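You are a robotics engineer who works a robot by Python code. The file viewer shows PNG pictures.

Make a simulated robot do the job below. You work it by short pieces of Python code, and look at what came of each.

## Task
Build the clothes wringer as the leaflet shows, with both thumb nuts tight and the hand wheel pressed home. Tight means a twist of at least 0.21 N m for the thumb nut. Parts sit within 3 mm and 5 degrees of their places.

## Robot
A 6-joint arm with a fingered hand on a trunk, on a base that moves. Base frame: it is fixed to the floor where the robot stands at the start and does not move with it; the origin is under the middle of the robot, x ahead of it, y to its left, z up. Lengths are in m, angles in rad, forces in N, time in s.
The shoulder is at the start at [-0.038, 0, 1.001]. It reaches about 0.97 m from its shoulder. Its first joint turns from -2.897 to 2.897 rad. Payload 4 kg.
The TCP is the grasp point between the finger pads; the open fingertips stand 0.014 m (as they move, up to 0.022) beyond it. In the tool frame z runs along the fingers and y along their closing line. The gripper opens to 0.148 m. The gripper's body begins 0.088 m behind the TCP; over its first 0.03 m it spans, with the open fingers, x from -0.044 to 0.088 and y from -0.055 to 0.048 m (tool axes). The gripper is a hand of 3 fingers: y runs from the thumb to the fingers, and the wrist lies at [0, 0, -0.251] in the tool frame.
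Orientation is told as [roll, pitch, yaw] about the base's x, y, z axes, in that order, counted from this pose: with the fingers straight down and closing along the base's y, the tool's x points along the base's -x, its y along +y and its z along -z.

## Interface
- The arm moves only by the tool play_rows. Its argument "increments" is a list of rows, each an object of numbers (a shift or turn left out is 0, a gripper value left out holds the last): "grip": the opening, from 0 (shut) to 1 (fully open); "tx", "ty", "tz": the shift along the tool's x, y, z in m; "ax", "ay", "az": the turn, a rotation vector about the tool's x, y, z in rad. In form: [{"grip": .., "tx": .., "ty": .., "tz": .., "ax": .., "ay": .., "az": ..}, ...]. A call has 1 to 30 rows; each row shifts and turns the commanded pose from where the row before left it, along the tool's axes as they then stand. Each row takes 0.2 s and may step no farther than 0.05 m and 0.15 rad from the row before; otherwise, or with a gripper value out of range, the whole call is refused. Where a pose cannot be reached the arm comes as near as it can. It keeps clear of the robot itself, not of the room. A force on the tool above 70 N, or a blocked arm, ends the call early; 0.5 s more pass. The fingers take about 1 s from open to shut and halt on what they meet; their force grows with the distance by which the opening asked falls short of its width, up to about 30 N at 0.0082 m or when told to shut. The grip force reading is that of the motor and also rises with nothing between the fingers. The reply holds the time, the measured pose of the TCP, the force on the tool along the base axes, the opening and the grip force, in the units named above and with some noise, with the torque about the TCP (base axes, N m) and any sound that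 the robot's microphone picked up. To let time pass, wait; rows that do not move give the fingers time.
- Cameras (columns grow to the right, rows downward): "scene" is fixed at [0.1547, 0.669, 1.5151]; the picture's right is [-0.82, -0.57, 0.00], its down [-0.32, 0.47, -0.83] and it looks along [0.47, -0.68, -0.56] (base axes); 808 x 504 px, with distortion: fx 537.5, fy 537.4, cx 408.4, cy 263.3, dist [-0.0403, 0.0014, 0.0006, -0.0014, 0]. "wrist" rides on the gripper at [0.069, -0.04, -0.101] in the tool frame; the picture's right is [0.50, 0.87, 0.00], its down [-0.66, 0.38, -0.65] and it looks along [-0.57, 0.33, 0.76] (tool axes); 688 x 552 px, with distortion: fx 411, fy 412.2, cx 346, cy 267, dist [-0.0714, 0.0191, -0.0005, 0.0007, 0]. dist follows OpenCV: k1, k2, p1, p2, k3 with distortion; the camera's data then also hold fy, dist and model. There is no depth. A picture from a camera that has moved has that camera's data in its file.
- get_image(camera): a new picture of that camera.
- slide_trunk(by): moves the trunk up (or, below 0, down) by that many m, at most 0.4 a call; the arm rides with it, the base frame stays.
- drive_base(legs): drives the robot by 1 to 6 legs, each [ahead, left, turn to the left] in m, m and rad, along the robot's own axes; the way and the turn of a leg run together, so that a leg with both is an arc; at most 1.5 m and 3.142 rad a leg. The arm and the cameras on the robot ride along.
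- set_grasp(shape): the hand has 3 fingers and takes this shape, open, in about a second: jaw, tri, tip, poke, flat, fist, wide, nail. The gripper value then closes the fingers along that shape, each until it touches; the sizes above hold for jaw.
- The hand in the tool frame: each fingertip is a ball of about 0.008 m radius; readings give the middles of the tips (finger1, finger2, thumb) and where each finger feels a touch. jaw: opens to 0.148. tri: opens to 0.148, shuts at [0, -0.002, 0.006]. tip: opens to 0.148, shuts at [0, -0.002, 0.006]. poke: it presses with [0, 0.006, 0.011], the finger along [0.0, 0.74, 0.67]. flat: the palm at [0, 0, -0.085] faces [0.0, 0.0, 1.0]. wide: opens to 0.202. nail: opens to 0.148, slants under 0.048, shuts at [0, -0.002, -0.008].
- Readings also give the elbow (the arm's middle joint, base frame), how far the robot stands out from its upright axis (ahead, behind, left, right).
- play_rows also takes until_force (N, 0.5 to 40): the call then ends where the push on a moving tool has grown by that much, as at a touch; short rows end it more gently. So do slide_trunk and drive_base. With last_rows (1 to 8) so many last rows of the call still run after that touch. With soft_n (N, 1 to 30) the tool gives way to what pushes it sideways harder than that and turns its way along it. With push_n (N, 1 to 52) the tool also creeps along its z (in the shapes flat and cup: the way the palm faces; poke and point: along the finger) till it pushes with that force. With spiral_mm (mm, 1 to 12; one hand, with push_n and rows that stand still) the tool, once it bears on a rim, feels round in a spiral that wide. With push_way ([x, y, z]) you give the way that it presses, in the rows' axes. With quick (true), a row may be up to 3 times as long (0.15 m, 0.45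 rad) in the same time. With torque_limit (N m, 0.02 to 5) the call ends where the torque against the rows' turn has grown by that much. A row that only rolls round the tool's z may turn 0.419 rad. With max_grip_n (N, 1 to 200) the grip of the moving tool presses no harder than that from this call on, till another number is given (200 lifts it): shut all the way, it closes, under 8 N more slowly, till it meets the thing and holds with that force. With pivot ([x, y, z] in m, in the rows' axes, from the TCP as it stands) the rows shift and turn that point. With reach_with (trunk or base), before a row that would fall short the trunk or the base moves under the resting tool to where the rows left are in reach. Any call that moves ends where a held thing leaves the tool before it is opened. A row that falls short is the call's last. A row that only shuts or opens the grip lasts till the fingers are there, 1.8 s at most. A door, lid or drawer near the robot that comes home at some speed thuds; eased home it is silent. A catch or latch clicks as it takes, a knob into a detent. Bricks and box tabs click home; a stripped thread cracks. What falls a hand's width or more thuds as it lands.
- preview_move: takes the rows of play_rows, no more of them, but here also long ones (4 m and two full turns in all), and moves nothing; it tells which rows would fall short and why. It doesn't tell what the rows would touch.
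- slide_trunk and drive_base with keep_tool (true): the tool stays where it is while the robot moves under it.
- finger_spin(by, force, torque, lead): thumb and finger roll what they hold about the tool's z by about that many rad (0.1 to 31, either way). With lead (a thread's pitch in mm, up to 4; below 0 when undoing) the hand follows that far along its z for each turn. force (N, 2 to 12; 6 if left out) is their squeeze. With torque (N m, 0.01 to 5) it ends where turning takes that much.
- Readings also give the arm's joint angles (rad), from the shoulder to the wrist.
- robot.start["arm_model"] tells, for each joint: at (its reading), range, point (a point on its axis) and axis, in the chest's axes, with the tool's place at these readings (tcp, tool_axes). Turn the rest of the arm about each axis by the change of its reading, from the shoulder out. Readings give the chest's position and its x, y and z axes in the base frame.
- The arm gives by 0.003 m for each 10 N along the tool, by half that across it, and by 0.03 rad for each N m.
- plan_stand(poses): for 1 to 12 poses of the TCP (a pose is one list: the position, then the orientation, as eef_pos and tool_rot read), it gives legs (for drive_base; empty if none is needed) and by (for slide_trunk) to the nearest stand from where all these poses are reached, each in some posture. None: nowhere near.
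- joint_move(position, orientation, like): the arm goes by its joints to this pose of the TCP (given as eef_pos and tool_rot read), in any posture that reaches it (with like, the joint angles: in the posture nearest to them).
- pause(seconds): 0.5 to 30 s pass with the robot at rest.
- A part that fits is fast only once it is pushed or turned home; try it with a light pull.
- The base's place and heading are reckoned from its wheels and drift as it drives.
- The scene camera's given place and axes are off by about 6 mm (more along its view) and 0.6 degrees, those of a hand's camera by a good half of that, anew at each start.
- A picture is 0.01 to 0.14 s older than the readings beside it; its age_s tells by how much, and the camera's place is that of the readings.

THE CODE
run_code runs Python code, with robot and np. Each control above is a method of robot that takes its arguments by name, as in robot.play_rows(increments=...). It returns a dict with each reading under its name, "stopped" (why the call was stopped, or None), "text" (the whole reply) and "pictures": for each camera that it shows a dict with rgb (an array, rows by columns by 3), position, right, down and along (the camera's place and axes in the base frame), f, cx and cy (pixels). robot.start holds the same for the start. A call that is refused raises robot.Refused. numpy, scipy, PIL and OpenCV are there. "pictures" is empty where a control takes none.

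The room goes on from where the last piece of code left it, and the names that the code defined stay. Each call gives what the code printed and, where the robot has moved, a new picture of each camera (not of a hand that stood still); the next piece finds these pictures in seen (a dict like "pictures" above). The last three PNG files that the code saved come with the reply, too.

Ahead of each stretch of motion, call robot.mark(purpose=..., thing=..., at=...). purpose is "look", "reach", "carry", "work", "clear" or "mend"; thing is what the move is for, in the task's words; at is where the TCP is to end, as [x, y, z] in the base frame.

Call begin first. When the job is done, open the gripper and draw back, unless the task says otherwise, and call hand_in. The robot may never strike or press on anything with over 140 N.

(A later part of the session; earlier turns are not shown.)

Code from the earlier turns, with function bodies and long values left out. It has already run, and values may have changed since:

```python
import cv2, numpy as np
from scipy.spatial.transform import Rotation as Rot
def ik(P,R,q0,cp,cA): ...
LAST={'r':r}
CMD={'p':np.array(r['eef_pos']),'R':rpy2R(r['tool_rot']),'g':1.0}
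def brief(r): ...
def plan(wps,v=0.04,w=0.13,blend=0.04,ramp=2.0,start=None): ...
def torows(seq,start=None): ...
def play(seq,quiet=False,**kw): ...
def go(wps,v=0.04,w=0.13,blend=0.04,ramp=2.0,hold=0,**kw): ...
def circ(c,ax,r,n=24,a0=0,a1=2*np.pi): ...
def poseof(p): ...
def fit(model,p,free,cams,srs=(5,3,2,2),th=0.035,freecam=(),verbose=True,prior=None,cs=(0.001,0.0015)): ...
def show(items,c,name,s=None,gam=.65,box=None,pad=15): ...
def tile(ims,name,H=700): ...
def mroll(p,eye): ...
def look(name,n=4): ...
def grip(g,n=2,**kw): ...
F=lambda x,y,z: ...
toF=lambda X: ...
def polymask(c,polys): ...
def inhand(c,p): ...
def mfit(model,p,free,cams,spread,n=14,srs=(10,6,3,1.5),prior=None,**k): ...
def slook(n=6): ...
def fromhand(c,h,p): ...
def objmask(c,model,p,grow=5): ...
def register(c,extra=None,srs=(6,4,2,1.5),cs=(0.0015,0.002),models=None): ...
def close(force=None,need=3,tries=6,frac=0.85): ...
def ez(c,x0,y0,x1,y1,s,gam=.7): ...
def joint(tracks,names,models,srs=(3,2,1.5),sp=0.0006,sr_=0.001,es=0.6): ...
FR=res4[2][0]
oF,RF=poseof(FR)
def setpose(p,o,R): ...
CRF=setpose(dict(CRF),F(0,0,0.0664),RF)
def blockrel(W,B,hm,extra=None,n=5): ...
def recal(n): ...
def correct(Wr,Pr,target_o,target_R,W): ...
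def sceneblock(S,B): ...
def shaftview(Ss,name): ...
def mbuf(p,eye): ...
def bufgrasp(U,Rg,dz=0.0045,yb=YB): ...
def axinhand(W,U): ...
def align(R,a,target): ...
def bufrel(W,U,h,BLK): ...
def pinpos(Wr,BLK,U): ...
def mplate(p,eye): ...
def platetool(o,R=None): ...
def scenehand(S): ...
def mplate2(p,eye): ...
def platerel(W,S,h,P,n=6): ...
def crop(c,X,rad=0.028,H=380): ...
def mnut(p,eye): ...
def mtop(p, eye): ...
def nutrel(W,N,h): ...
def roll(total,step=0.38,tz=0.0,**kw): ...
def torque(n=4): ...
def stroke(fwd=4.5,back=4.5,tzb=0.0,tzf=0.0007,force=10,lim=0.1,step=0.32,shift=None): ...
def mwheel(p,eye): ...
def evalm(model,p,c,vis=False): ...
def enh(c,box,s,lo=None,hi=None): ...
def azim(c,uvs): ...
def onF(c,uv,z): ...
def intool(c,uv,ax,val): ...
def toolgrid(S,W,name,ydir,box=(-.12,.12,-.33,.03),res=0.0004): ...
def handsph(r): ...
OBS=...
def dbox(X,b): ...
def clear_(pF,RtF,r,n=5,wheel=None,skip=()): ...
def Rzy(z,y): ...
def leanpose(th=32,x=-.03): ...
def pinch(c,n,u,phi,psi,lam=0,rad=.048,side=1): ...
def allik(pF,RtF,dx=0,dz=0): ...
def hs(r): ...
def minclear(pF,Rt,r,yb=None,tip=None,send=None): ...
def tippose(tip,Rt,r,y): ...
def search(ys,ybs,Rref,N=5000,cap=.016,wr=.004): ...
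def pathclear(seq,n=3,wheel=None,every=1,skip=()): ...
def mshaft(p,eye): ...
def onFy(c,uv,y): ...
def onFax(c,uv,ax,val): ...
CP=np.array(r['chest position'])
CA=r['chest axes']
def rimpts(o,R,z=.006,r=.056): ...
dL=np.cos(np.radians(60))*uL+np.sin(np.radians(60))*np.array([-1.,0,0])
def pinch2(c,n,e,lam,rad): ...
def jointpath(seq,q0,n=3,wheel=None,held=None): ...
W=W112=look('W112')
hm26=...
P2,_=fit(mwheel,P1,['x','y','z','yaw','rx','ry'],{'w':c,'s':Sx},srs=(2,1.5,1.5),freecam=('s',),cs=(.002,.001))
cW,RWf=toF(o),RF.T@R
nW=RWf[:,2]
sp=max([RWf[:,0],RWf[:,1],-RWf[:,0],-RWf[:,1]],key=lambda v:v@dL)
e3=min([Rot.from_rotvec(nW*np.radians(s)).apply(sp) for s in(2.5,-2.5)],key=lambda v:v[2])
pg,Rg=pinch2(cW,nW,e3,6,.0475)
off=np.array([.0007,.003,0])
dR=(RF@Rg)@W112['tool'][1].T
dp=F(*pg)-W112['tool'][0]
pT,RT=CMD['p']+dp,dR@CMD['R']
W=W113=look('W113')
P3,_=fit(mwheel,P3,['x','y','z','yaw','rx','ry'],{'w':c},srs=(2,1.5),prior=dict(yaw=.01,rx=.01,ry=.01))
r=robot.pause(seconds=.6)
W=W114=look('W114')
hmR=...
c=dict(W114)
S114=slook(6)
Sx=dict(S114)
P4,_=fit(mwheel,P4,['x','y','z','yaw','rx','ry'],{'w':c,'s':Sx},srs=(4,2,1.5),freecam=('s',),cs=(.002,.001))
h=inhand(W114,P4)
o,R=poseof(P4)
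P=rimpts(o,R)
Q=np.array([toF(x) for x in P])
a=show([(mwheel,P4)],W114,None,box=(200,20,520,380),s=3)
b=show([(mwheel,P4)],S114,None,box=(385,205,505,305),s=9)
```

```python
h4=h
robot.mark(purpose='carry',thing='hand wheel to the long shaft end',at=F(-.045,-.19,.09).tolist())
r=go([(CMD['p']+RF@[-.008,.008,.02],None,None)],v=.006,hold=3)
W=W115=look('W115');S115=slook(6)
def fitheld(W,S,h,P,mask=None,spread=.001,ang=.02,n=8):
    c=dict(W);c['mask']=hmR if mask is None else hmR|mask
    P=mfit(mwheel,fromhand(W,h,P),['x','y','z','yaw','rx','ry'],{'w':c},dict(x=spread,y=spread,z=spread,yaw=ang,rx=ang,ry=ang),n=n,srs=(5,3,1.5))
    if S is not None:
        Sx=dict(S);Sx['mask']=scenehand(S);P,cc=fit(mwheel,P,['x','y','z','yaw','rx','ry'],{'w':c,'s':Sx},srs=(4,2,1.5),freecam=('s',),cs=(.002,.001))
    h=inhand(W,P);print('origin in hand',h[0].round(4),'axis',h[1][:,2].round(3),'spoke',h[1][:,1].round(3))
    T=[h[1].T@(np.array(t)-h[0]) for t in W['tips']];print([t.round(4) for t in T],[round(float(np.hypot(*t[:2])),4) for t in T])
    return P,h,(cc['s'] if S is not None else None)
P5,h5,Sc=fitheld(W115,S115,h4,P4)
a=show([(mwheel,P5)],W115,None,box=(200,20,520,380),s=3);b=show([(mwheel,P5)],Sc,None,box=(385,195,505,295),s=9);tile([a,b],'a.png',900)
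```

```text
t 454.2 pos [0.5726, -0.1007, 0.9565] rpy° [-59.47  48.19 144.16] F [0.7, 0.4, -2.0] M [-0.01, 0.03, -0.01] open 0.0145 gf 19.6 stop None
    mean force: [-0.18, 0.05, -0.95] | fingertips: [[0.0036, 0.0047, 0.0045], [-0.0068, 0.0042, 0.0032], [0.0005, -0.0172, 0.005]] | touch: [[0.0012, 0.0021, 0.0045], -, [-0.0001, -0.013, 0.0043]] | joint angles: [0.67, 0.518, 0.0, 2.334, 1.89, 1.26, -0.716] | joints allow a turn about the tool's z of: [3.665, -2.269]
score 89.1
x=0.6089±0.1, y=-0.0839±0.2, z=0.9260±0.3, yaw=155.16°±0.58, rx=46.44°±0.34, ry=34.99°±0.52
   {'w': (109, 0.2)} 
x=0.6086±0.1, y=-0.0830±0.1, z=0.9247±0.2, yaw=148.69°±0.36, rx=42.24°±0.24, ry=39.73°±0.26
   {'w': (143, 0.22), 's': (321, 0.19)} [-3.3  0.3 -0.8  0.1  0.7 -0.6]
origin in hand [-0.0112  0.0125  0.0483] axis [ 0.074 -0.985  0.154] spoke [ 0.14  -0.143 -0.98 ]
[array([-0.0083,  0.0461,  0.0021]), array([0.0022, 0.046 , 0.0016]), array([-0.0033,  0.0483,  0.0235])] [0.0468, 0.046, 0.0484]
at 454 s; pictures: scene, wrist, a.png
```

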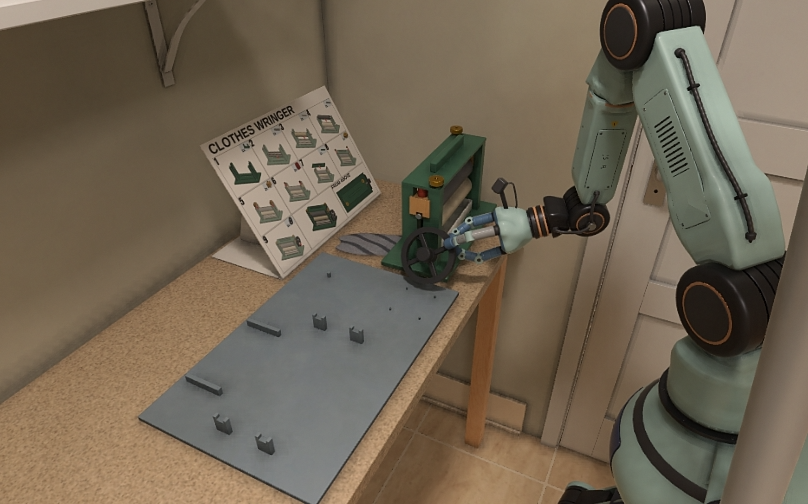

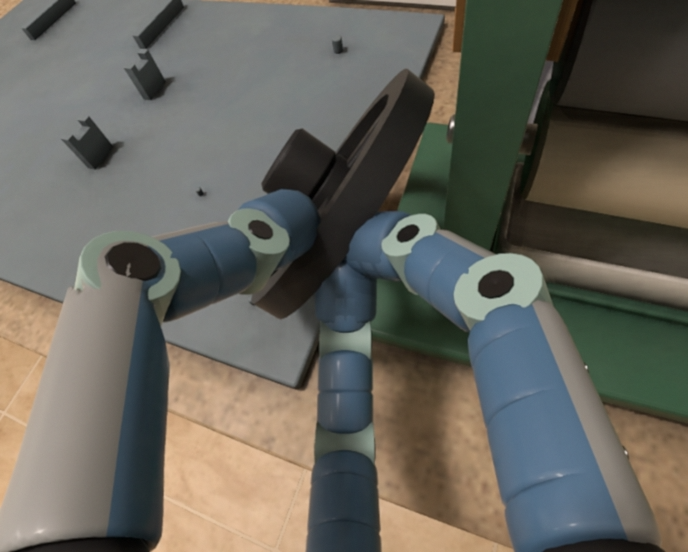

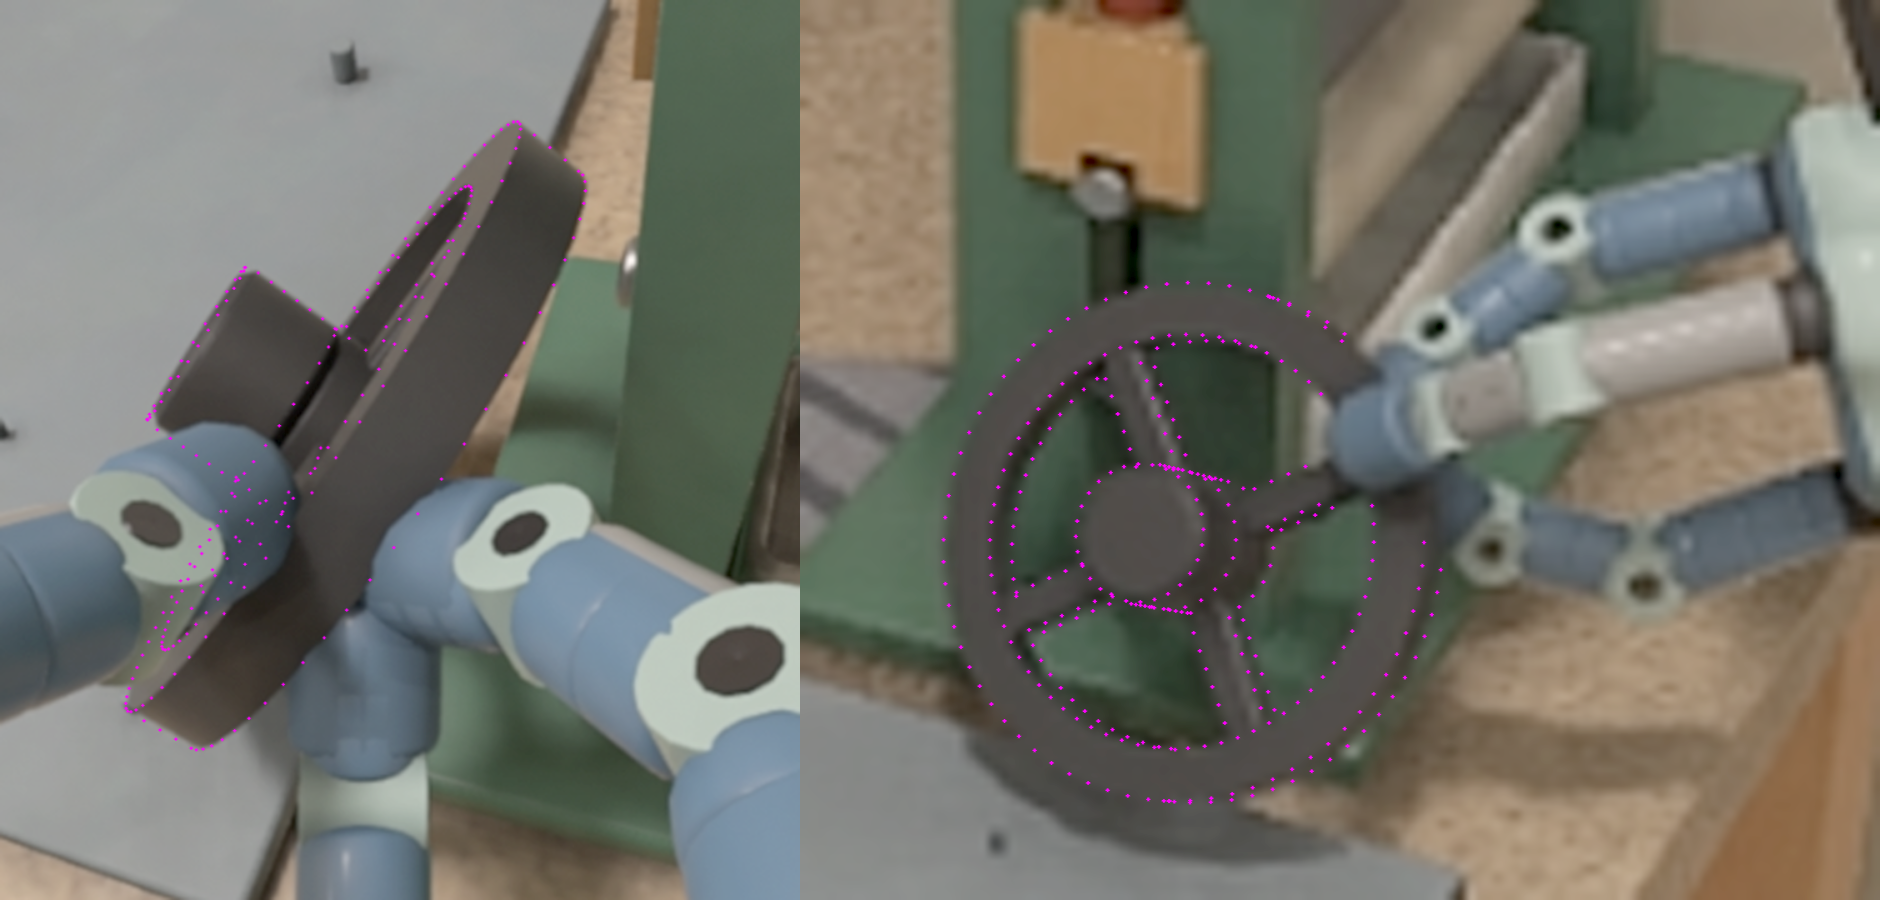

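```python
r=robot.pause(seconds=2);LAST['r']=r;brief(r)
W=W116=look('W116');S116=slook(6)
P6,h6,Sc=fitheld(W116,S116,h5,P5)
tile([ez(W115,220,50,460,340,3),ez(W116,220,50,460,340,3)],'a.png',870)
```

```text
t 456.2 pos [0.5726, -0.1007, 0.9564] rpy° [-59.47  48.19 144.16] F [-0.1, -0.3, -1.6] M [-0.03, 0.04, 0.02] open 0.0145 gf 20.3 stop None
    mean force: [-0.13, -0.12, -0.84] | fingertips: [[0.0036, 0.0047, 0.0045], [-0.0068, 0.0042, 0.0032], [0.0005, -0.0172, 0.005]] | touch: [[0.0011, 0.0017, 0.005], -, [0.0001, -0.0134, 0.0034]] | joint angles: [0.67, 0.52, 0.0, 2.334, 1.89, 1.26, -0.716]
score 123.9
x=0.6085±0.2, y=-0.0831±0.1, z=0.9248±0.2, yaw=152.05°±0.70, rx=44.37°±0.43, ry=37.27°±0.55
   {'w': (145, 0.18)} 
x=0.6086±0.1, y=-0.0830±0.1, z=0.9247±0.1, yaw=148.67°±0.37, rx=42.24°±0.25, ry=39.76°±0.26
   {'w': (143, 0.23), 's': (323, 0.2)} [-3.4  0.4 -0.7  0.1  0.6 -0.6]
origin in hand [-0.0112  0.0125  0.0483] axis [ 0.074 -0.985  0.154] spoke [ 0.14  -0.143 -0.98 ]
[array([-0.0083,  0.0461,  0.0021]), array([0.0021, 0.046 , 0.0016]), array([-0.0033,  0.0483,  0.0235])] [0.0468, 0.046, 0.0484]
at 456 s; pictures: scene, wrist, a.png
```

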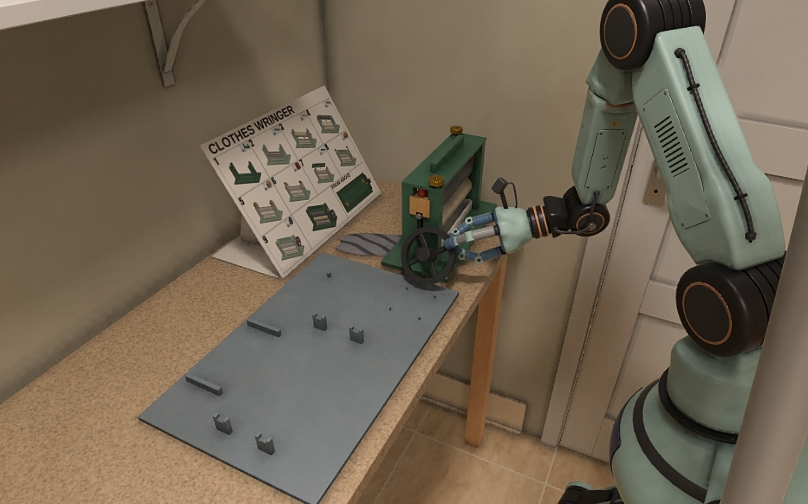

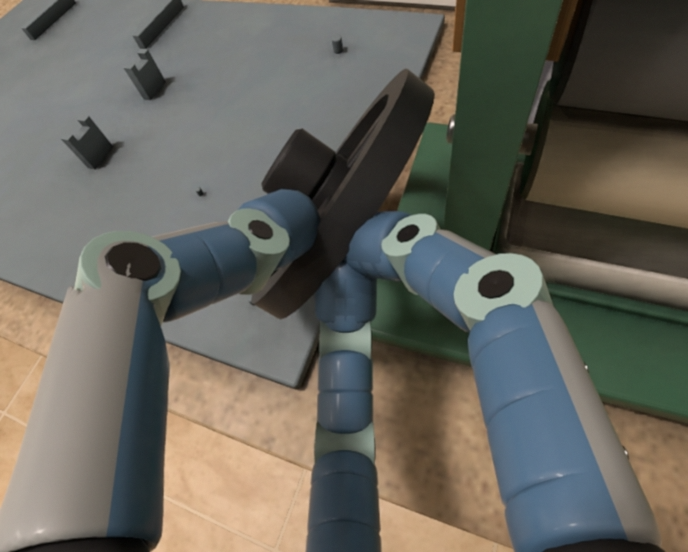

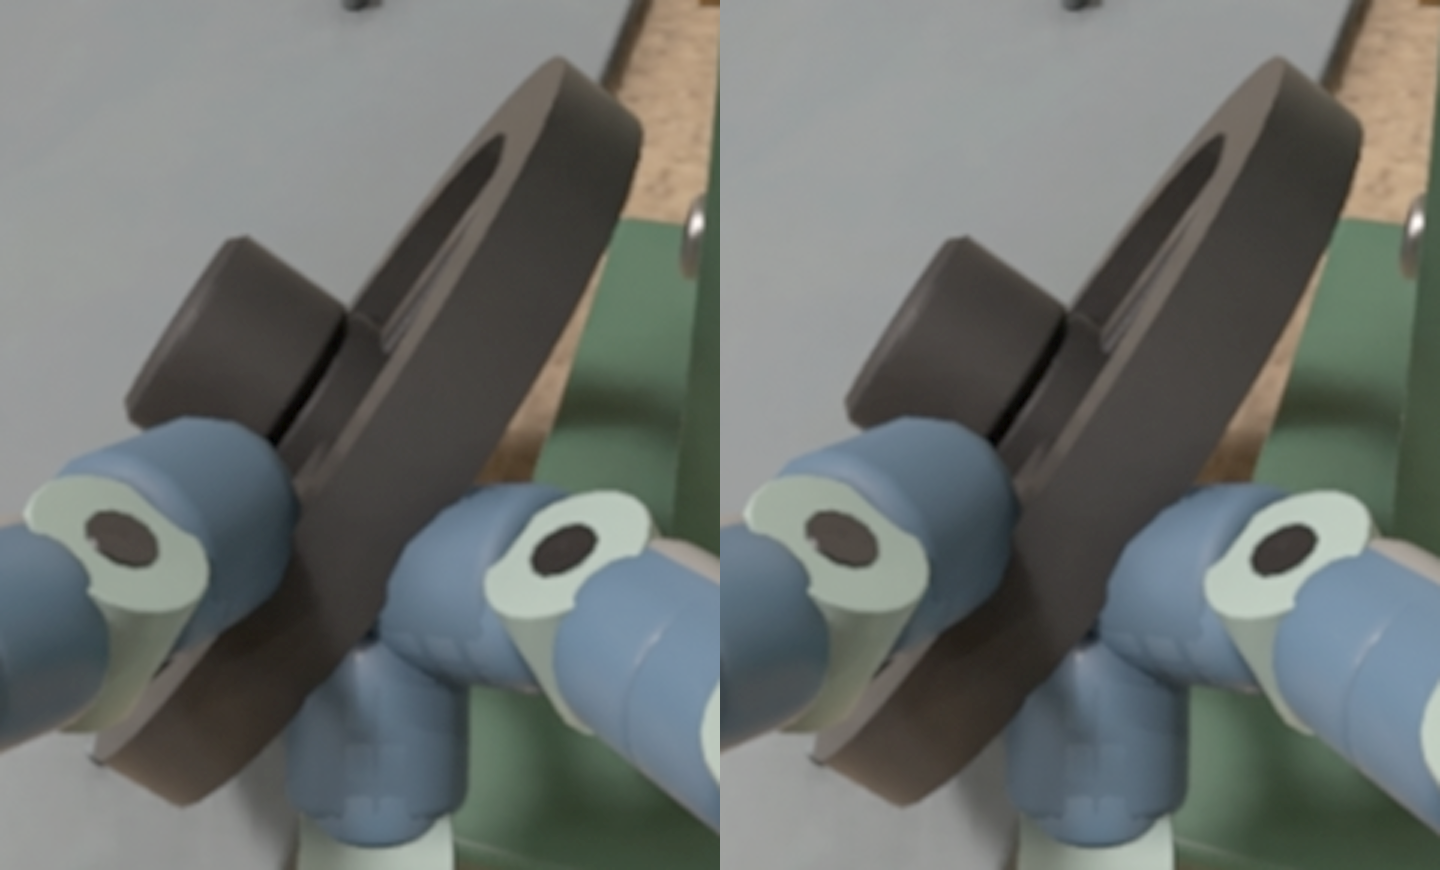

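```python
r=grip(0.0,6,max_grip_n=30)
W=W117=look('W117');S117=slook(6)
P7,h7,Sc=fitheld(W117,S117,h6,P6)
```

```text
t 457.5 pos [0.5726, -0.1007, 0.9564] rpy° [-59.47  48.19 144.16] F [-0.7, 0.1, -1.2] M [-0.05, 0.06, 0.01] open 0.015 gf 30.0 stop None
    mean force: [0.03, 0.03, -0.93] | fingertips: [[0.0029, 0.0059, 0.0047], [-0.006, 0.0051, 0.0016], [0.0, -0.0159, 0.003]] | touch: [-, -, [0.0003, -0.0125, 0.0043]] | joint angles: [0.67, 0.52, 0.0, 2.334, 1.89, 1.26, -0.716] | joints allow a turn about the tool's z of: [3.665, -2.269]
score 126.4
x=0.6086±0.1, y=-0.0821±0.1, z=0.9241±0.1, yaw=152.47°±0.78, rx=43.12°±0.48, ry=37.21°±0.59
   {'w': (154, 0.24)} 
x=0.6084±0.1, y=-0.0821±0.1, z=0.9242±0.2, yaw=149.64°±0.35, rx=41.37°±0.23, ry=39.22°±0.24
   {'w': (157, 0.3), 's': (325, 0.17)} [-3.   0.6 -1.1  0.2  0.6 -0.5]
origin in hand [-0.012   0.0121  0.0487] axis [ 0.076 -0.989  0.129] spoke [ 0.153 -0.116 -0.981]
[array([-0.0078,  0.0462,  0.0016]), array([0.0015, 0.048 , 0.0013]), array([-0.0026,  0.05  ,  0.0227])] [0.0469, 0.048, 0.05]
at 458 s; pictures: scene, wrist
```

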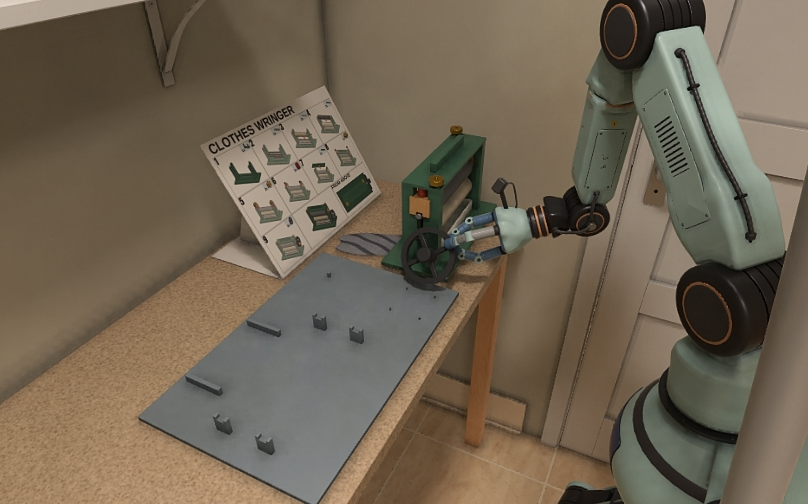

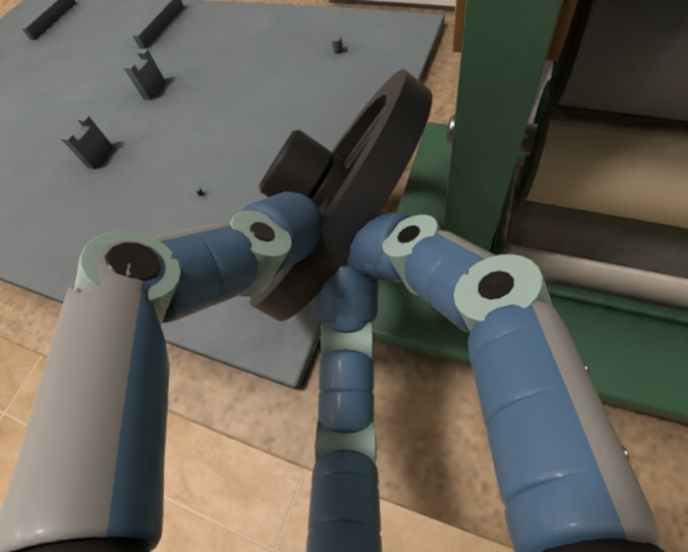

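```python
def handsph3(tips):
    out=[]
    for nm,t in zip(('f1','f2','th'),tips):
        r_=float(np.hypot(t[0],t[1]));out+=[h_ for h_ in handsph(max(r_,.008)) if h_[0].startswith(nm)]
    return out+[h_ for h_ in handsph(.02) if h_[0] in('body','neck','wrist','cam')]
def wheelsph(h):
    a=np.linspace(0,2*np.pi,36,endpoint=False);out=[('rim',h[0]+h[1]@[.0505*np.cos(x),.0505*np.sin(x),.012],.007) for x in a]
    for z in(.002,.038): out+=[('hub',h[0]+h[1]@[.013*np.cos(x),.013*np.sin(x),z],.002) for x in a[::3]]
    return out
OBS['shaft']=((-.006,-.1825,.0604),(.006,-.13,.0724))
def clr(pF,Rt,sph,n=4,skip=()):
    C=np.array([s[1] for s in sph]);ra=np.array([s[2] for s in sph]);X=pF+C@Rt.T;best=[]
    for on,b in OBS.items():
        if on in skip: continue
        d=np.linalg.norm(np.maximum(np.maximum(np.array(b[0])-X,X-np.array(b[1])),0),axis=1)-ra;i=d.argmin();best.append((d[i],on,sph[i][0]))
    return ' '.join(f"{on}/{nm}:{d*1e3:.0f}" for d,on,nm in sorted(best)[:n])
def placepose(h,cF,psi,tilt=0):
    """tool pose (F) for the bore-face centre at cF, hand psi from up toward the front, pinch side tilted toward the frame"""
    n=h[1][:,2];d=np.array([0,0,-1.]);d=d-n*(d@n);d/=np.linalg.norm(d)
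    ps=np.radians(psi);D=np.array([-np.sin(ps),0,np.cos(ps)]);N=np.array([0,-1.,0])
    R=np.c_[N,D,np.cross(N,D)]@np.c_[n,d,np.cross(n,d)].T
    R=Rot.from_rotvec(np.cross(N,D)*np.radians(tilt)).as_matrix()@R
    return np.array(cF)-R@h[0],R
sph=handsph3(LAST['r']['fingertips'])+wheelsph(h7)
for psi in(45,52,60):
    for y,tl in((-.185,5),(-.176,0),(-.16,0)):
        p_,R_=placepose(h7,[0,y,.0664],psi,tl);print(psi,y,tl,p_.round(3),clr(p_,R_,sph,5,('shaft',)))
pA,RA_=placepose(h7,[-.012,-.188,.115],52,6)
pB,RB_=placepose(h7,[-.055,-.178,.185],52,9)
pn,Rn=toF(CMD['p']),RF.T@CMD['R']
def between(R1,R2,t,sgn=1):
    Rs=align(R1,np.array([0,0,1.]),R2[:,2]);a=Rot.from_matrix(Rs.T@R2).as_rotvec()[2]
    if a*sgn<0: a+=sgn*2*np.pi
    sw=Rot.from_matrix(Rs@R1.T).as_rotvec();return Rot.from_rotvec(sw*t).as_matrix()@R1@Rot.from_rotvec([0,0,a*t]).as_matrix(),np.degrees(a)
print(between(Rn,RB_,1,1)[1])
wps=[(F(-.12,.185,.13),RF@between(Rn,RB_,.12)[0],None),(F(-.15,.1,.185),RF@between(Rn,RB_,.5)[0],None),(F(-.155,-.08,.21),RF@between(Rn,RB_,.95)[0],None),(F(*pB),RF@RB_,None),(F(*pA),RF@RA_,None)]
seq=plan(wps,v=.024,w=.14,blend=.04);q=np.array(LAST['r']['joint angles'])
for i,(p_,R_,g_) in enumerate(seq):
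    q2,e=ik(p_,R_,q,CP,CA);print(i,toF(p_+R_@h7[0]).round(3),q2.round(2)[[0,1,3,4,5,6]],'!!' if e>1e-3 else '',clr(toF(p_),RF.T@R_,sph,3));q=q2
```

```text
45 -0.185 5 [-0.043 -0.187  0.094] wall/thspur:4 upR/f2spur:5 blkR/f2spur:13 plate/f2p:17 table/rim:26
45 -0.176 0 [-0.043 -0.183  0.094] wall/thspur:4 upR/f2spur:4 blkR/f2spur:14 plate/f2p:17 base/rim:18
45 -0.16 0 [-0.043 -0.167  0.094] upR/f2spur:-6 base/rim:9 blkR/f2m:13 plate/f2p:14 wall/thspur:20
52 -0.185 5 [-0.047 -0.187  0.089] wall/thspur:4 upR/f2spur:8 blkR/f2spur:22 plate/f2spur:26 table/rim:26
52 -0.176 0 [-0.046 -0.183  0.088] wall/thspur:4 upR/f2spur:9 base/rim:18 blkR/f2spur:24 plate/f2spur:25
52 -0.16 0 [-0.046 -0.167  0.088] upR/f2m:3 base/rim:9 blkR/f2d:17 wall/thspur:20 plate/f2spur:23
60 -0.185 5 [-0.049 -0.187  0.082] wall/thspur:4 upR/f2spur:16 table/rim:26 base/rim:27 blkR/f2m:32
60 -0.176 0 [-0.049 -0.183  0.082] wall/thspur:4 upR/f2spur:17 base/rim:18 casing/wrist:22 table/rim:25
60 -0.16 0 [-0.049 -0.167  0.082] base/rim:9 upR/f2m:10 wall/thspur:20 blkR/rim:21 table/rim:25
145.21531050872676
0 [-0.047  0.177  0.05 ] [ 0.67  0.51  2.36  1.9   1.26 -0.7 ]  upL/rim:11 blkL/rim:14 mat/rim:18
1 [-0.055  0.182  0.061] [ 0.68  0.45  2.4   1.91  1.25 -0.63]  blkL/rim:13 upL/rim:14 mat/rim:31
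2 [-0.069  0.19   0.078] [ 0.69  0.37  2.47  1.91  1.22 -0.51]  upL/rim:18 blkL/rim:19 rolls/rim:50
3 [-0.08   0.192  0.092] [ 0.7   0.3   2.51  1.9   1.2  -0.38]  upL/rim:19 blkL/rim:23 plate/rim:46
4 [-0.087  0.187  0.103] [ 0.72  0.24  2.53  1.91  1.18 -0.24]  upL/rim:14 blkL/rim:22 plate/rim:41
5 [-0.092  0.176  0.112] [ 0.75  0.21  2.54  1.91  1.16 -0.08]  upL/rim:7 blkL/rim:19 rolls/rim:37
6 [-0.096  0.164  0.12 ] [0.77 0.17 2.54 1.91 1.13 0.08]  upL/rim:3 blkL/rim:20 rolls/rim:31
7 [-0.1    0.153  0.127] [0.79 0.14 2.53 1.9  1.1  0.25]  upL/rim:5 blkL/rim:23 rolls/rim:29
8 [-0.104  0.141  0.135] [0.81 0.1  2.52 1.88 1.06 0.42]  upL/rim:8 blkL/rim:27 rolls/rim:30
9 [-0.108  0.129  0.143] [0.83 0.07 2.51 1.84 1.02 0.61]  upL/rim:13 rolls/rim:31 blkL/rim:32
10 [-0.111  0.115  0.15 ] [0.85 0.05 2.48 1.8  0.98 0.8 ]  upL/rim:16 rolls/rim:32 nutL/hub:34
11 [-0.111  0.097  0.156] [0.87 0.05 2.46 1.8  0.96 0.94]  upL/rim:17 plate/rim:27 nutL/rim:28
12 [-0.111  0.076  0.161] [0.9  0.05 2.43 1.8  0.95 1.08]  plate/rim:21 nutL/rim:22 upL/rim:24
13 [-0.11   0.054  0.165] [0.91 0.07 2.39 1.81 0.93 1.22]  plate/rim:15 rolls/rim:31 nutL/rim:34
14 [-0.109  0.031  0.169] [0.93 0.08 2.36 1.8  0.9  1.37]  plate/rim:12 rolls/rim:32 handle/rim:46
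15 [-0.109  0.008  0.174] [0.94 0.09 2.31 1.79 0.86 1.53]  plate/rim:11 rolls/rim:33 handle/rim:44
16 [-0.109 -0.015  0.177] [0.95 0.11 2.27 1.77 0.83 1.7 ]  plate/rim:10 rolls/rim:35 handle/rim:43
17 [-0.109 -0.038  0.181] [0.96 0.12 2.22 1.73 0.79 1.87]  plate/rim:10 rolls/rim:37 handle/rim:43
18 [-0.107 -0.061  0.184] [0.97 0.14 2.16 1.69 0.75 2.06]  plate/rim:10 rolls/rim:38 upR/rim:40
19 [-0.102 -0.084  0.186] [0.97 0.17 2.09 1.64 0.72 2.23]  plate/rim:6 upR/rim:16 blkR/rim:33
20 [-0.094 -0.106  0.186] [0.97 0.22 2.02 1.61 0.71 2.29]  plate/rim:-2 upR/rim:-2 blkR/rim:25
21 [-0.083 -0.127  0.186] [0.96 0.26 1.94 1.59 0.69 2.36]  plate/rim:-3 upR/rim:-1 blkR/rim:14
22 [-0.071 -0.148  0.185] [0.95 0.31 1.86 1.55 0.68 2.44]  plate/rim:19 blkR/rim:19 upR/rim:21
23 [-0.059 -0.165  0.18 ] [0.94 0.36 1.8  1.54 0.67 2.49]  plate/hub:28 upR/hub:30 wall/thspur:30
24 [-0.047 -0.177  0.169] [0.93 0.41 1.74 1.53 0.66 2.51]  wall/thspur:18 plate/hub:37 upR/hub:38
25 [-0.035 -0.183  0.153] [0.92 0.47 1.7  1.54 0.66 2.51]  wall/thspur:11 shaft/rim:34 blkR/hub:40
26 [-0.023 -0.185  0.133] [0.9  0.52 1.66 1.56 0.66 2.49]  wall/thspur:6 shaft/rim:17 plate/f2m:31
27 [-0.015 -0.187  0.12 ] [0.89 0.56 1.64 1.57 0.66 2.48]  wall/thspur:4 shaft/rim:14 plate/f2m:23
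28 [-0.012 -0.188  0.115] [0.89 0.57 1.63 1.57 0.66 2.48]  wall/thspur:2 shaft/rim:14 plate/f2spur:20
at 458 s; pictures: none, as the robot has not moved
```

```python
PSI=59
pA,RA_=placepose(h7,[-.008,-.186,.135],PSI,7)
pB,RB_=placepose(h7,[-.045,-.177,.25],PSI,8)
def via(cF,R): return (F(*(np.array(cF)-R@h7[0])),RF@R,None)
wps=[via([-.06,.212,.13],between(Rn,RB_,.08)[0]),via([-.085,.19,.245],between(Rn,RB_,.36)[0]),via([-.085,-.08,.27],between(Rn,RB_,.93)[0]),(F(*pB),RF@RB_,None),(F(*pA),RF@RA_,None)]
seq=plan(wps,v=.027,w=.14,blend=.05);q=np.array(LAST['r']['joint angles'])
for i,(p_,R_,g_) in enumerate(seq):
    q2,e=ik(p_,R_,q,CP,CA);print(i,toF(p_+R_@h7[0]).round(3),q2.round(2)[[0,1,3,4,5,6]],'!!' if e>1e-3 else '',clr(toF(p_),RF.T@R_,sph,3));q=q2
print(robot.preview_move(increments=torows(seq[:30]))['text'])
```

```text
0 [-0.044  0.178  0.052] [ 0.67  0.5   2.35  1.9   1.26 -0.7 ]  upL/rim:12 blkL/rim:12 mat/rim:19
1 [-0.047  0.184  0.067] [ 0.66  0.45  2.39  1.91  1.24 -0.65]  blkL/rim:13 upL/rim:17 mat/rim:36
2 [-0.052  0.195  0.091] [ 0.65  0.35  2.43  1.91  1.22 -0.55]  blkL/rim:22 upL/rim:25 plate/rim:41
3 [-0.057  0.203  0.115] [ 0.65  0.26  2.47  1.91  1.19 -0.44]  blkL/rim:28 upL/rim:31 nutL/rim:32
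4 [-0.062  0.206  0.138] [ 0.65  0.16  2.5   1.9   1.15 -0.29]  nutL/rim:26 plate/rim:30 upL/rim:32
5 [-0.067  0.206  0.16 ] [ 0.66  0.07  2.51  1.89  1.12 -0.09]  nutL/rim:21 plate/rim:27 upL/rim:29
6 [-0.072  0.202  0.182] [ 0.67 -0.01  2.52  1.87  1.07  0.12]  nutL/rim:16 plate/rim:27 upL/rim:29
7 [-0.076  0.198  0.204] [ 0.68 -0.09  2.51  1.83  1.03  0.35]  nutL/rim:19 plate/rim:33 upL/rim:34
8 [-0.08   0.191  0.223] [ 0.7  -0.16  2.49  1.78  0.99  0.57]  nutL/rim:24 plate/rim:39 upL/rim:40
9 [-0.083  0.179  0.237] [ 0.73 -0.19  2.46  1.72  0.97  0.78]  nutL/rim:26 plate/rim:42 upL/rim:43
10 [-0.084  0.161  0.247] [ 0.77 -0.19  2.45  1.73  0.97  0.92]  nutL/rim:29 plate/rim:45 upL/rim:45
11 [-0.084  0.138  0.251] [ 0.81 -0.16  2.42  1.73  0.98  1.04]  nutL/rim:31 plate/rim:47 upL/rim:47
12 [-0.084  0.114  0.254] [ 0.84 -0.13  2.39  1.74  0.98  1.16]  nutL/rim:35 handle/rim:42 plate/rim:47
13 [-0.084  0.089  0.256] [ 0.87 -0.1   2.35  1.74  0.97  1.29]  handle/rim:40 nutL/rim:47 plate/rim:47
14 [-0.083  0.063  0.259] [ 0.9  -0.08  2.32  1.74  0.96  1.43]  handle/rim:41 plate/rim:47 nutL/rim:65
15 [-0.083  0.038  0.261] [ 0.92 -0.05  2.27  1.73  0.94  1.57]  handle/rim:43 plate/rim:47 nutL/rim:87
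16 [-0.083  0.012  0.264] [ 0.94 -0.02  2.22  1.71  0.92  1.73]  handle/rim:44 plate/rim:47 rolls/rim:90
17 [-0.084 -0.014  0.266] [0.96 0.01 2.17 1.68 0.89 1.89]  handle/rim:45 plate/rim:47 upR/rim:85
18 [-0.084 -0.04   0.267] [0.97 0.04 2.11 1.65 0.87 2.06]  handle/rim:46 plate/rim:46 upR/rim:68
19 [-0.082 -0.066  0.268] [0.98 0.08 2.04 1.61 0.83 2.25]  plate/rim:44 handle/rim:45 upR/rim:52
20 [-0.077 -0.092  0.266] [0.99 0.13 1.97 1.58 0.81 2.37]  plate/rim:40 upR/rim:40 handle/rim:49
21 [-0.069 -0.117  0.262] [0.99 0.19 1.9  1.57 0.8  2.43]  plate/rim:33 upR/rim:33 nutR/rim:51
22 [-0.059 -0.142  0.257] [0.98 0.25 1.83 1.56 0.79 2.49]  plate/rim:31 upR/rim:32 nutR/rim:43
23 [-0.049 -0.161  0.246] [0.97 0.31 1.77 1.57 0.77 2.54]  wall/thspur:33 plate/rim:35 upR/rim:37
24 [-0.04  -0.174  0.23 ] [0.96 0.36 1.73 1.59 0.76 2.53]  wall/thspur:20 plate/rim:42 upR/rim:44
25 [-0.032 -0.18   0.208] [0.95 0.41 1.72 1.63 0.75 2.48]  wall/thspur:13 plate/hub:44 upR/hub:46
26 [-0.023 -0.182  0.183] [0.93 0.46 1.71 1.69 0.74 2.42]  wall/thspur:11 plate/hub:41 blkR/hub:43
27 [-0.015 -0.184  0.158] [0.91 0.52 1.7  1.74 0.74 2.36]  wall/thspur:8 plate/f2d:32 shaft/rim:33
28 [-0.01  -0.185  0.142] [0.9  0.55 1.69 1.77 0.74 2.32]  wall/thspur:7 shaft/rim:20 plate/f2m:26
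29 [-0.008 -0.186  0.135] [0.9  0.56 1.69 1.79 0.74 2.3 ]  wall/thspur:6 shaft/rim:16 plate/f2m:24
every row is in reach
fingertips at the last pose, as now bent (base frame): [[0.657, -0.435, 1.028], [0.659, -0.434, 1.037], [0.657, -0.456, 1.035]]
at 458 s; pictures: scene, wrist
```

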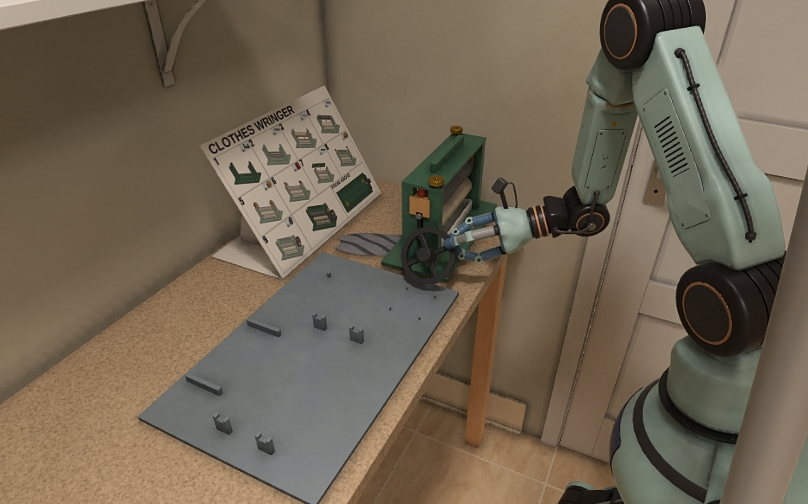

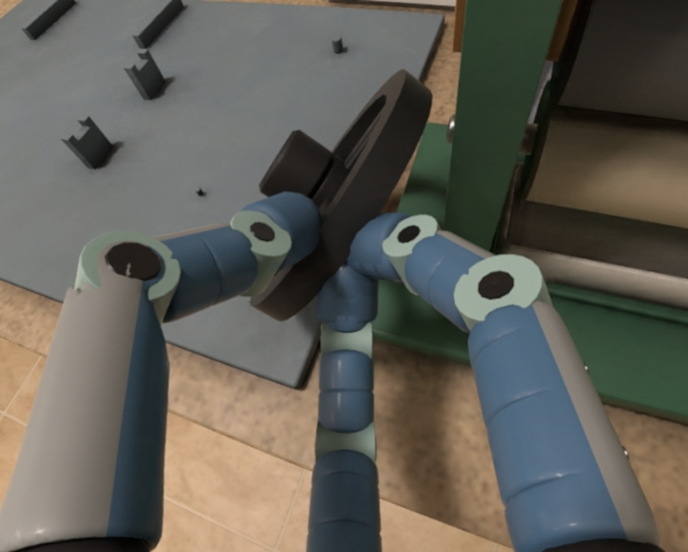

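```python
pB,RB_=placepose(h7,[-.04,-.173,.235],PSI,7)
wps=[via([-.06,.214,.13],between(Rn,RB_,.08)[0]),via([-.088,.195,.245],between(Rn,RB_,.36)[0]),via([-.085,-.08,.272],between(Rn,RB_,.93)[0]),(F(*pB),RF@RB_,None)]
r=go(wps,v=.027,w=.14,blend=.05,hold=2)
W=W118=look('W118');S118=slook(8)
P8,h8,Sc=fitheld(W118,S118,h7,P7,spread=.004,ang=.06,n=24)
a=show([(mwheel,P8)],W118,None,box=(200,20,520,380),s=3);b=show([(mwheel,P8)],Sc,None,s=12);tile([a,b],'a.png',900)
```

```text
t 463.2 pos [0.6193, -0.43, 1.1343] rpy° [-22.23 -57.7   18.22] F [-0.8, -0.1, -1.2] M [0.03, 0.05, -0.02] open 0.015 gf 30.5 stop None
    mean force: [0.52, -0.28, -1.35] | fingertips: [[0.003, 0.0068, 0.0038], [-0.006, 0.0051, 0.0016], [0.0, -0.0159, 0.003]] | touch: [-, -, [0.0001, -0.0113, 0.0036]] | joint angles: [0.967, 0.36, 0.0, 1.712, 1.55, 0.775, 2.578] | joints allow a turn about the tool's z of: [0.349, -5.585]
score 124.9
x=0.6655±0.2, y=-0.4241±0.1, z=1.1111±0.1, yaw=9.59°±0.28, rx=81.02°±0.24, ry=-60.95°±0.74
   {'w': (155, 0.24)} 
x=0.6655±0.2, y=-0.4241±0.0, z=1.1112±0.1, yaw=8.87°±0.17, rx=81.64°±0.15, ry=-58.57°±0.41
   {'w': (158, 0.3), 's': (303, 0.19)} [-2.1  1.5 -1.   0.5  0.3 -0.4]
origin in hand [-0.0047  0.0113  0.05  ] axis [ 0.087 -0.991  0.101] spoke [-0.004 -0.101 -0.995]
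[array([-0.0079,  0.0464,  0.0005]), array([0.0012, 0.0488, 0.0011]), array([-0.0029,  0.0495,  0.0226])] [0.0471, 0.0488, 0.0496]
at 463 s; pictures: scene, wrist, a.png
```

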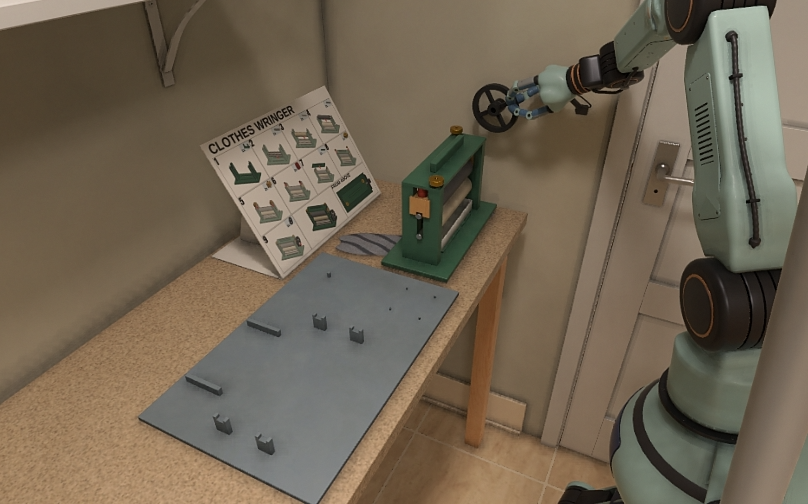

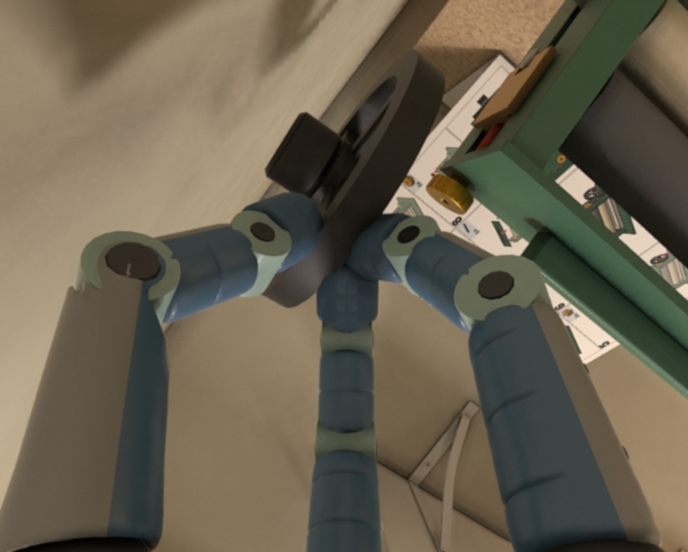

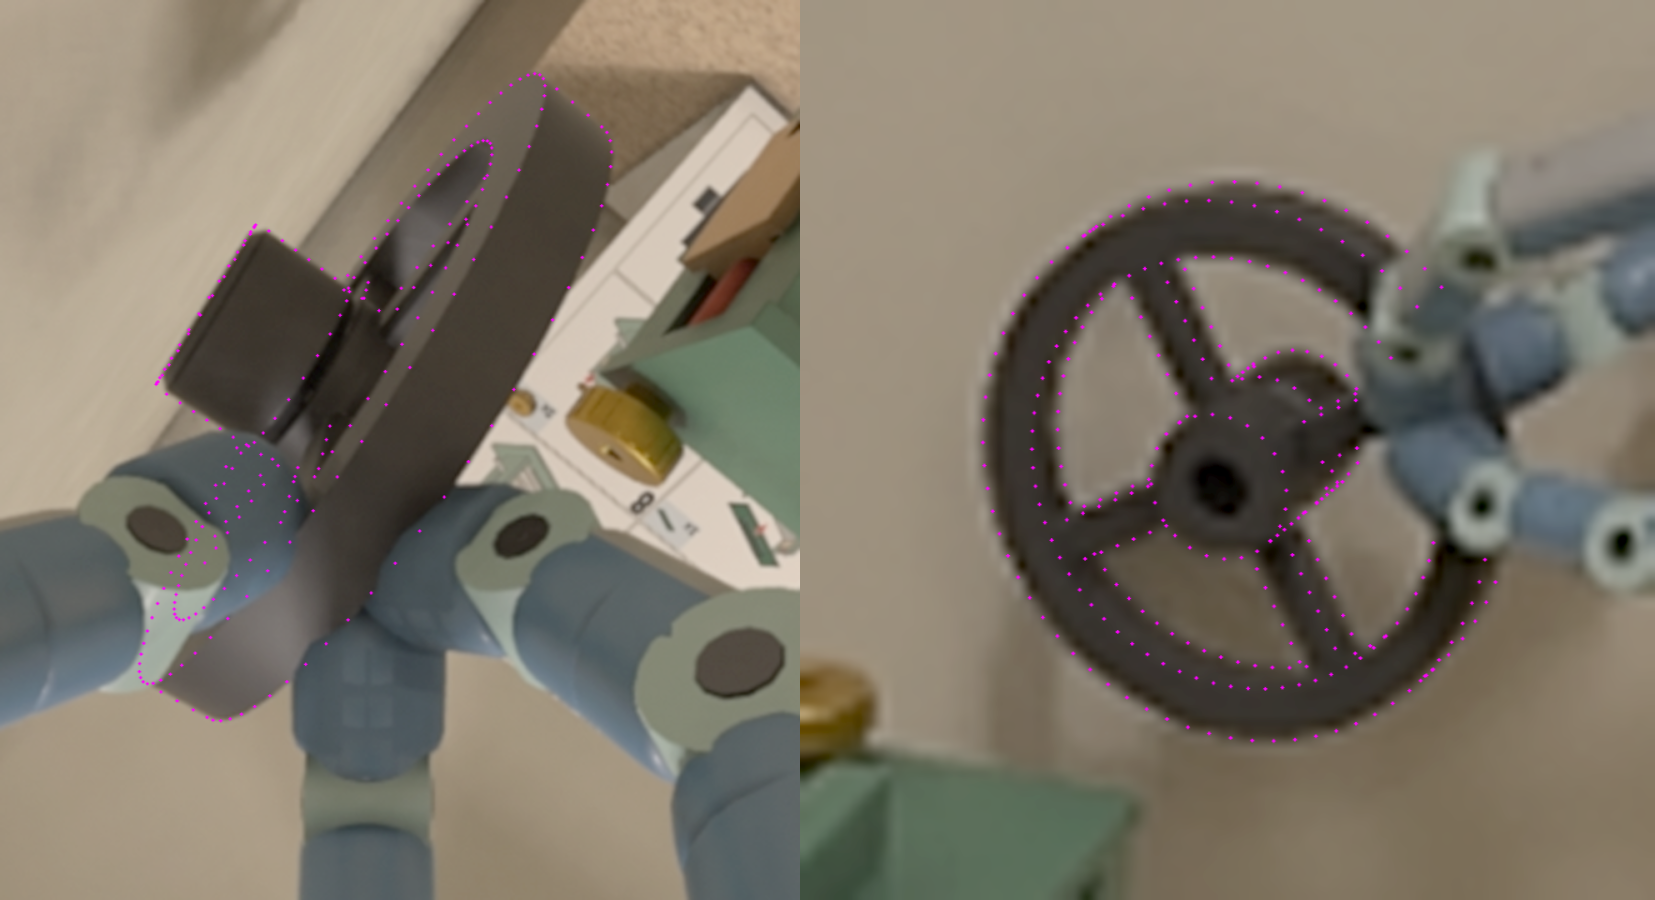

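```python
W118r=register(W118,hmR|objmask(W118,mwheel,P8,4),models=mtop,cs=(.002,.003))
a=show([(mtop,FR)],W118r,'a.png',box=(380,0,688,420),s=2.5)
sph=handsph3(LAST['r']['fingertips'])+wheelsph(h8)
for y,tl in((-.187,5),(-.187,7),(-.183,5),(-.178,2),(-.174,0),(-.16,0)):
    p_,R_=placepose(h8,[0,y,.0664],PSI,tl);print(y,tl,p_.round(3),clr(p_,R_,sph,5,('shaft',)))
c=dict(Sc);c['mask']=scenehand(S118)
def mwheel2(p,eye):
    E,S_=mwheel(p,eye);z0=p['z0'];Z=(0,0,1)
    return [circ((0,0,z0),Z,p['rb'],24)],[]
Pb,_=fit(mwheel2,dict(P8,z0=0.,rb=.006),['z0','rb'],{'s':c},srs=(2,1.5,1),th=.01)
```

```text
{'c': (162, 0.29)} [ 2.  -2.1  0.9  4.  -1.4 -1.6]
tool shift (frame mm) [ 1.6 -2.7  1.2]
-0.187 5 [-0.046 -0.189  0.09 ] wall/thspur:0 upR/f2spur:15 table/rim:26 plate/f2spur:29 base/rim:29
-0.187 7 [-0.046 -0.187  0.09 ] wall/thspur:4 upR/f2spur:12 table/rim:26 blkR/f2spur:27 plate/f2spur:28
-0.183 5 [-0.046 -0.185  0.09 ] wall/thspur:4 upR/f2spur:12 table/rim:26 base/rim:26 plate/f2spur:28
-0.178 2 [-0.046 -0.183  0.09 ] wall/thspur:4 upR/f2spur:13 base/rim:20 table/rim:25 casing/wrist:26
-0.174 0 [-0.046 -0.181  0.089] wall/cam:3 upR/f2spur:14 base/rim:16 casing/wrist:19 table/rim:25
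-0.16 0 [-0.046 -0.167  0.089] upR/f2m:7 base/rim:9 wall/cam:17 blkR/f2d:18 table/rim:25
z0=0.0003±0.6, rb=0.0059±0.3
   {'s': (24, 0.09)}
at 463 s; pictures: a.png
```

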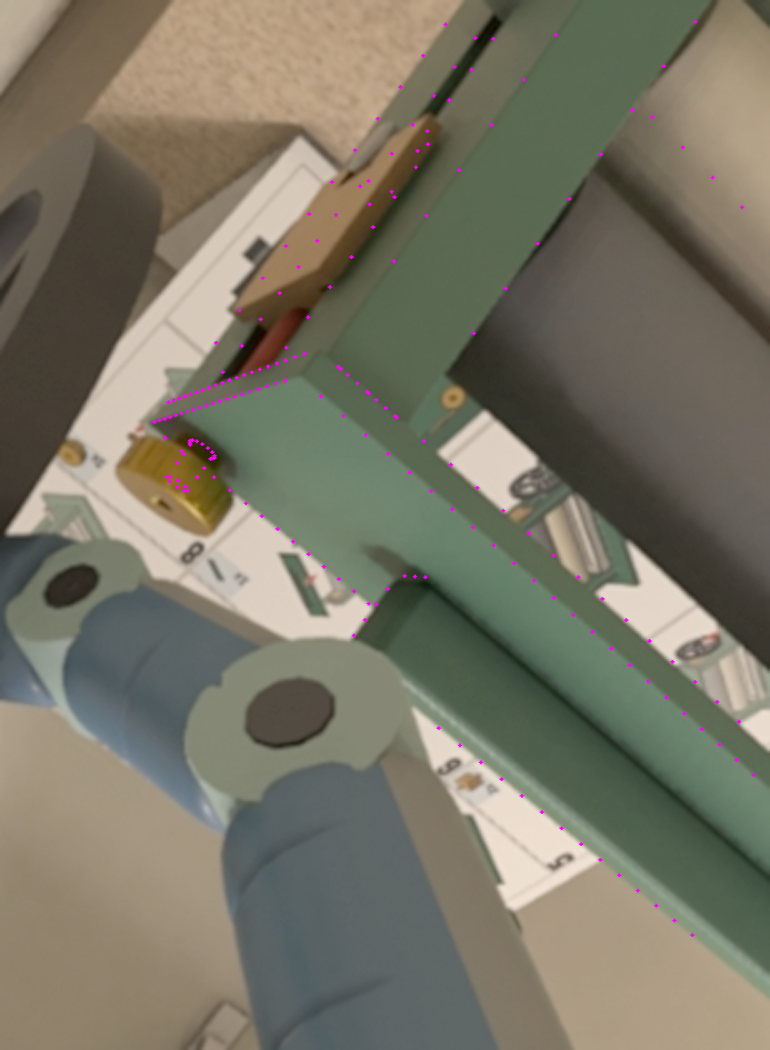

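```python
def goto_wheel(Wr,h,cF,psi,tilt):
    p_,R_=placepose(h,cF,psi,tilt);dR=(RF@R_)@Wr['tool'][1].T
    return CMD['p']+F(*p_)-Wr['tool'][0],dR@CMD['R']
pT,RT=goto_wheel(W118r,h8,[-.004,-.182,.101],PSI,7)
r=go([(pT,RT,None)],v=.02,hold=2)
W=W119=look('W119');S119=slook(8)
P9,h9,_=fitheld(W119,None,h8,P8,n=3)
W119r=register(W119,hmR|objmask(W119,mwheel,P9,4),models=mtop,cs=(.002,.003))
P9r=fromhand(W119r,h9,P9);print(toF(poseof(P9r)[0]).round(4),(RF.T@poseof(P9r)[1][:,2]).round(3))
a=show([(mtop,FR),(mroll,CRF),(mwheel,P9r)],W119r,'a.png',box=(220,0,688,420),s=3)
```

```text
t 465.5 pos [0.6564, -0.4332, 1.0037] rpy° [-22.8  -57.58  20.51] F [0.6, 0.4, -0.5] M [0.04, 0.04, 0.0] open 0.015 gf 30.3 stop None
    mean force: [-0.35, -0.28, -1.07] | fingertips: [[0.003, 0.0068, 0.0038], [-0.006, 0.0051, 0.0016], [0.0, -0.0159, 0.003]] | touch: [-, -, [0.0006, -0.0126, 0.0039]] | joint angles: [0.888, 0.611, 0.0, 1.691, 1.829, 0.759, 2.225] | joints allow a turn about the tool's z of: [0.698, -5.236]
score 126.8
x=0.7016±0.2, y=-0.4266±0.1, z=0.9801±0.1, yaw=11.26°±0.25, rx=80.82°±0.21, ry=-59.79°±0.71
   {'w': (153, 0.22)} 
origin in hand [-0.004   0.0112  0.0499] axis [ 0.09  -0.991  0.1  ] spoke [ 0.019 -0.099 -0.995]
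[array([-0.0061,  0.0464,  0.0004]), array([0.003 , 0.0486, 0.001 ]), array([-0.001 ,  0.0494,  0.0225])] [0.0468, 0.0487, 0.0494]

   {'c': (86, 0.32)} [ 0.2 -2.8 -1.1  3.6 -1.1  2.6]
tool shift (frame mm) [-0.4 -2.5 -0.9]
[-0.0079 -0.1834  0.0979] [-0.105 -0.992  0.066]
at 466 s; pictures: scene, wrist, a.png
```

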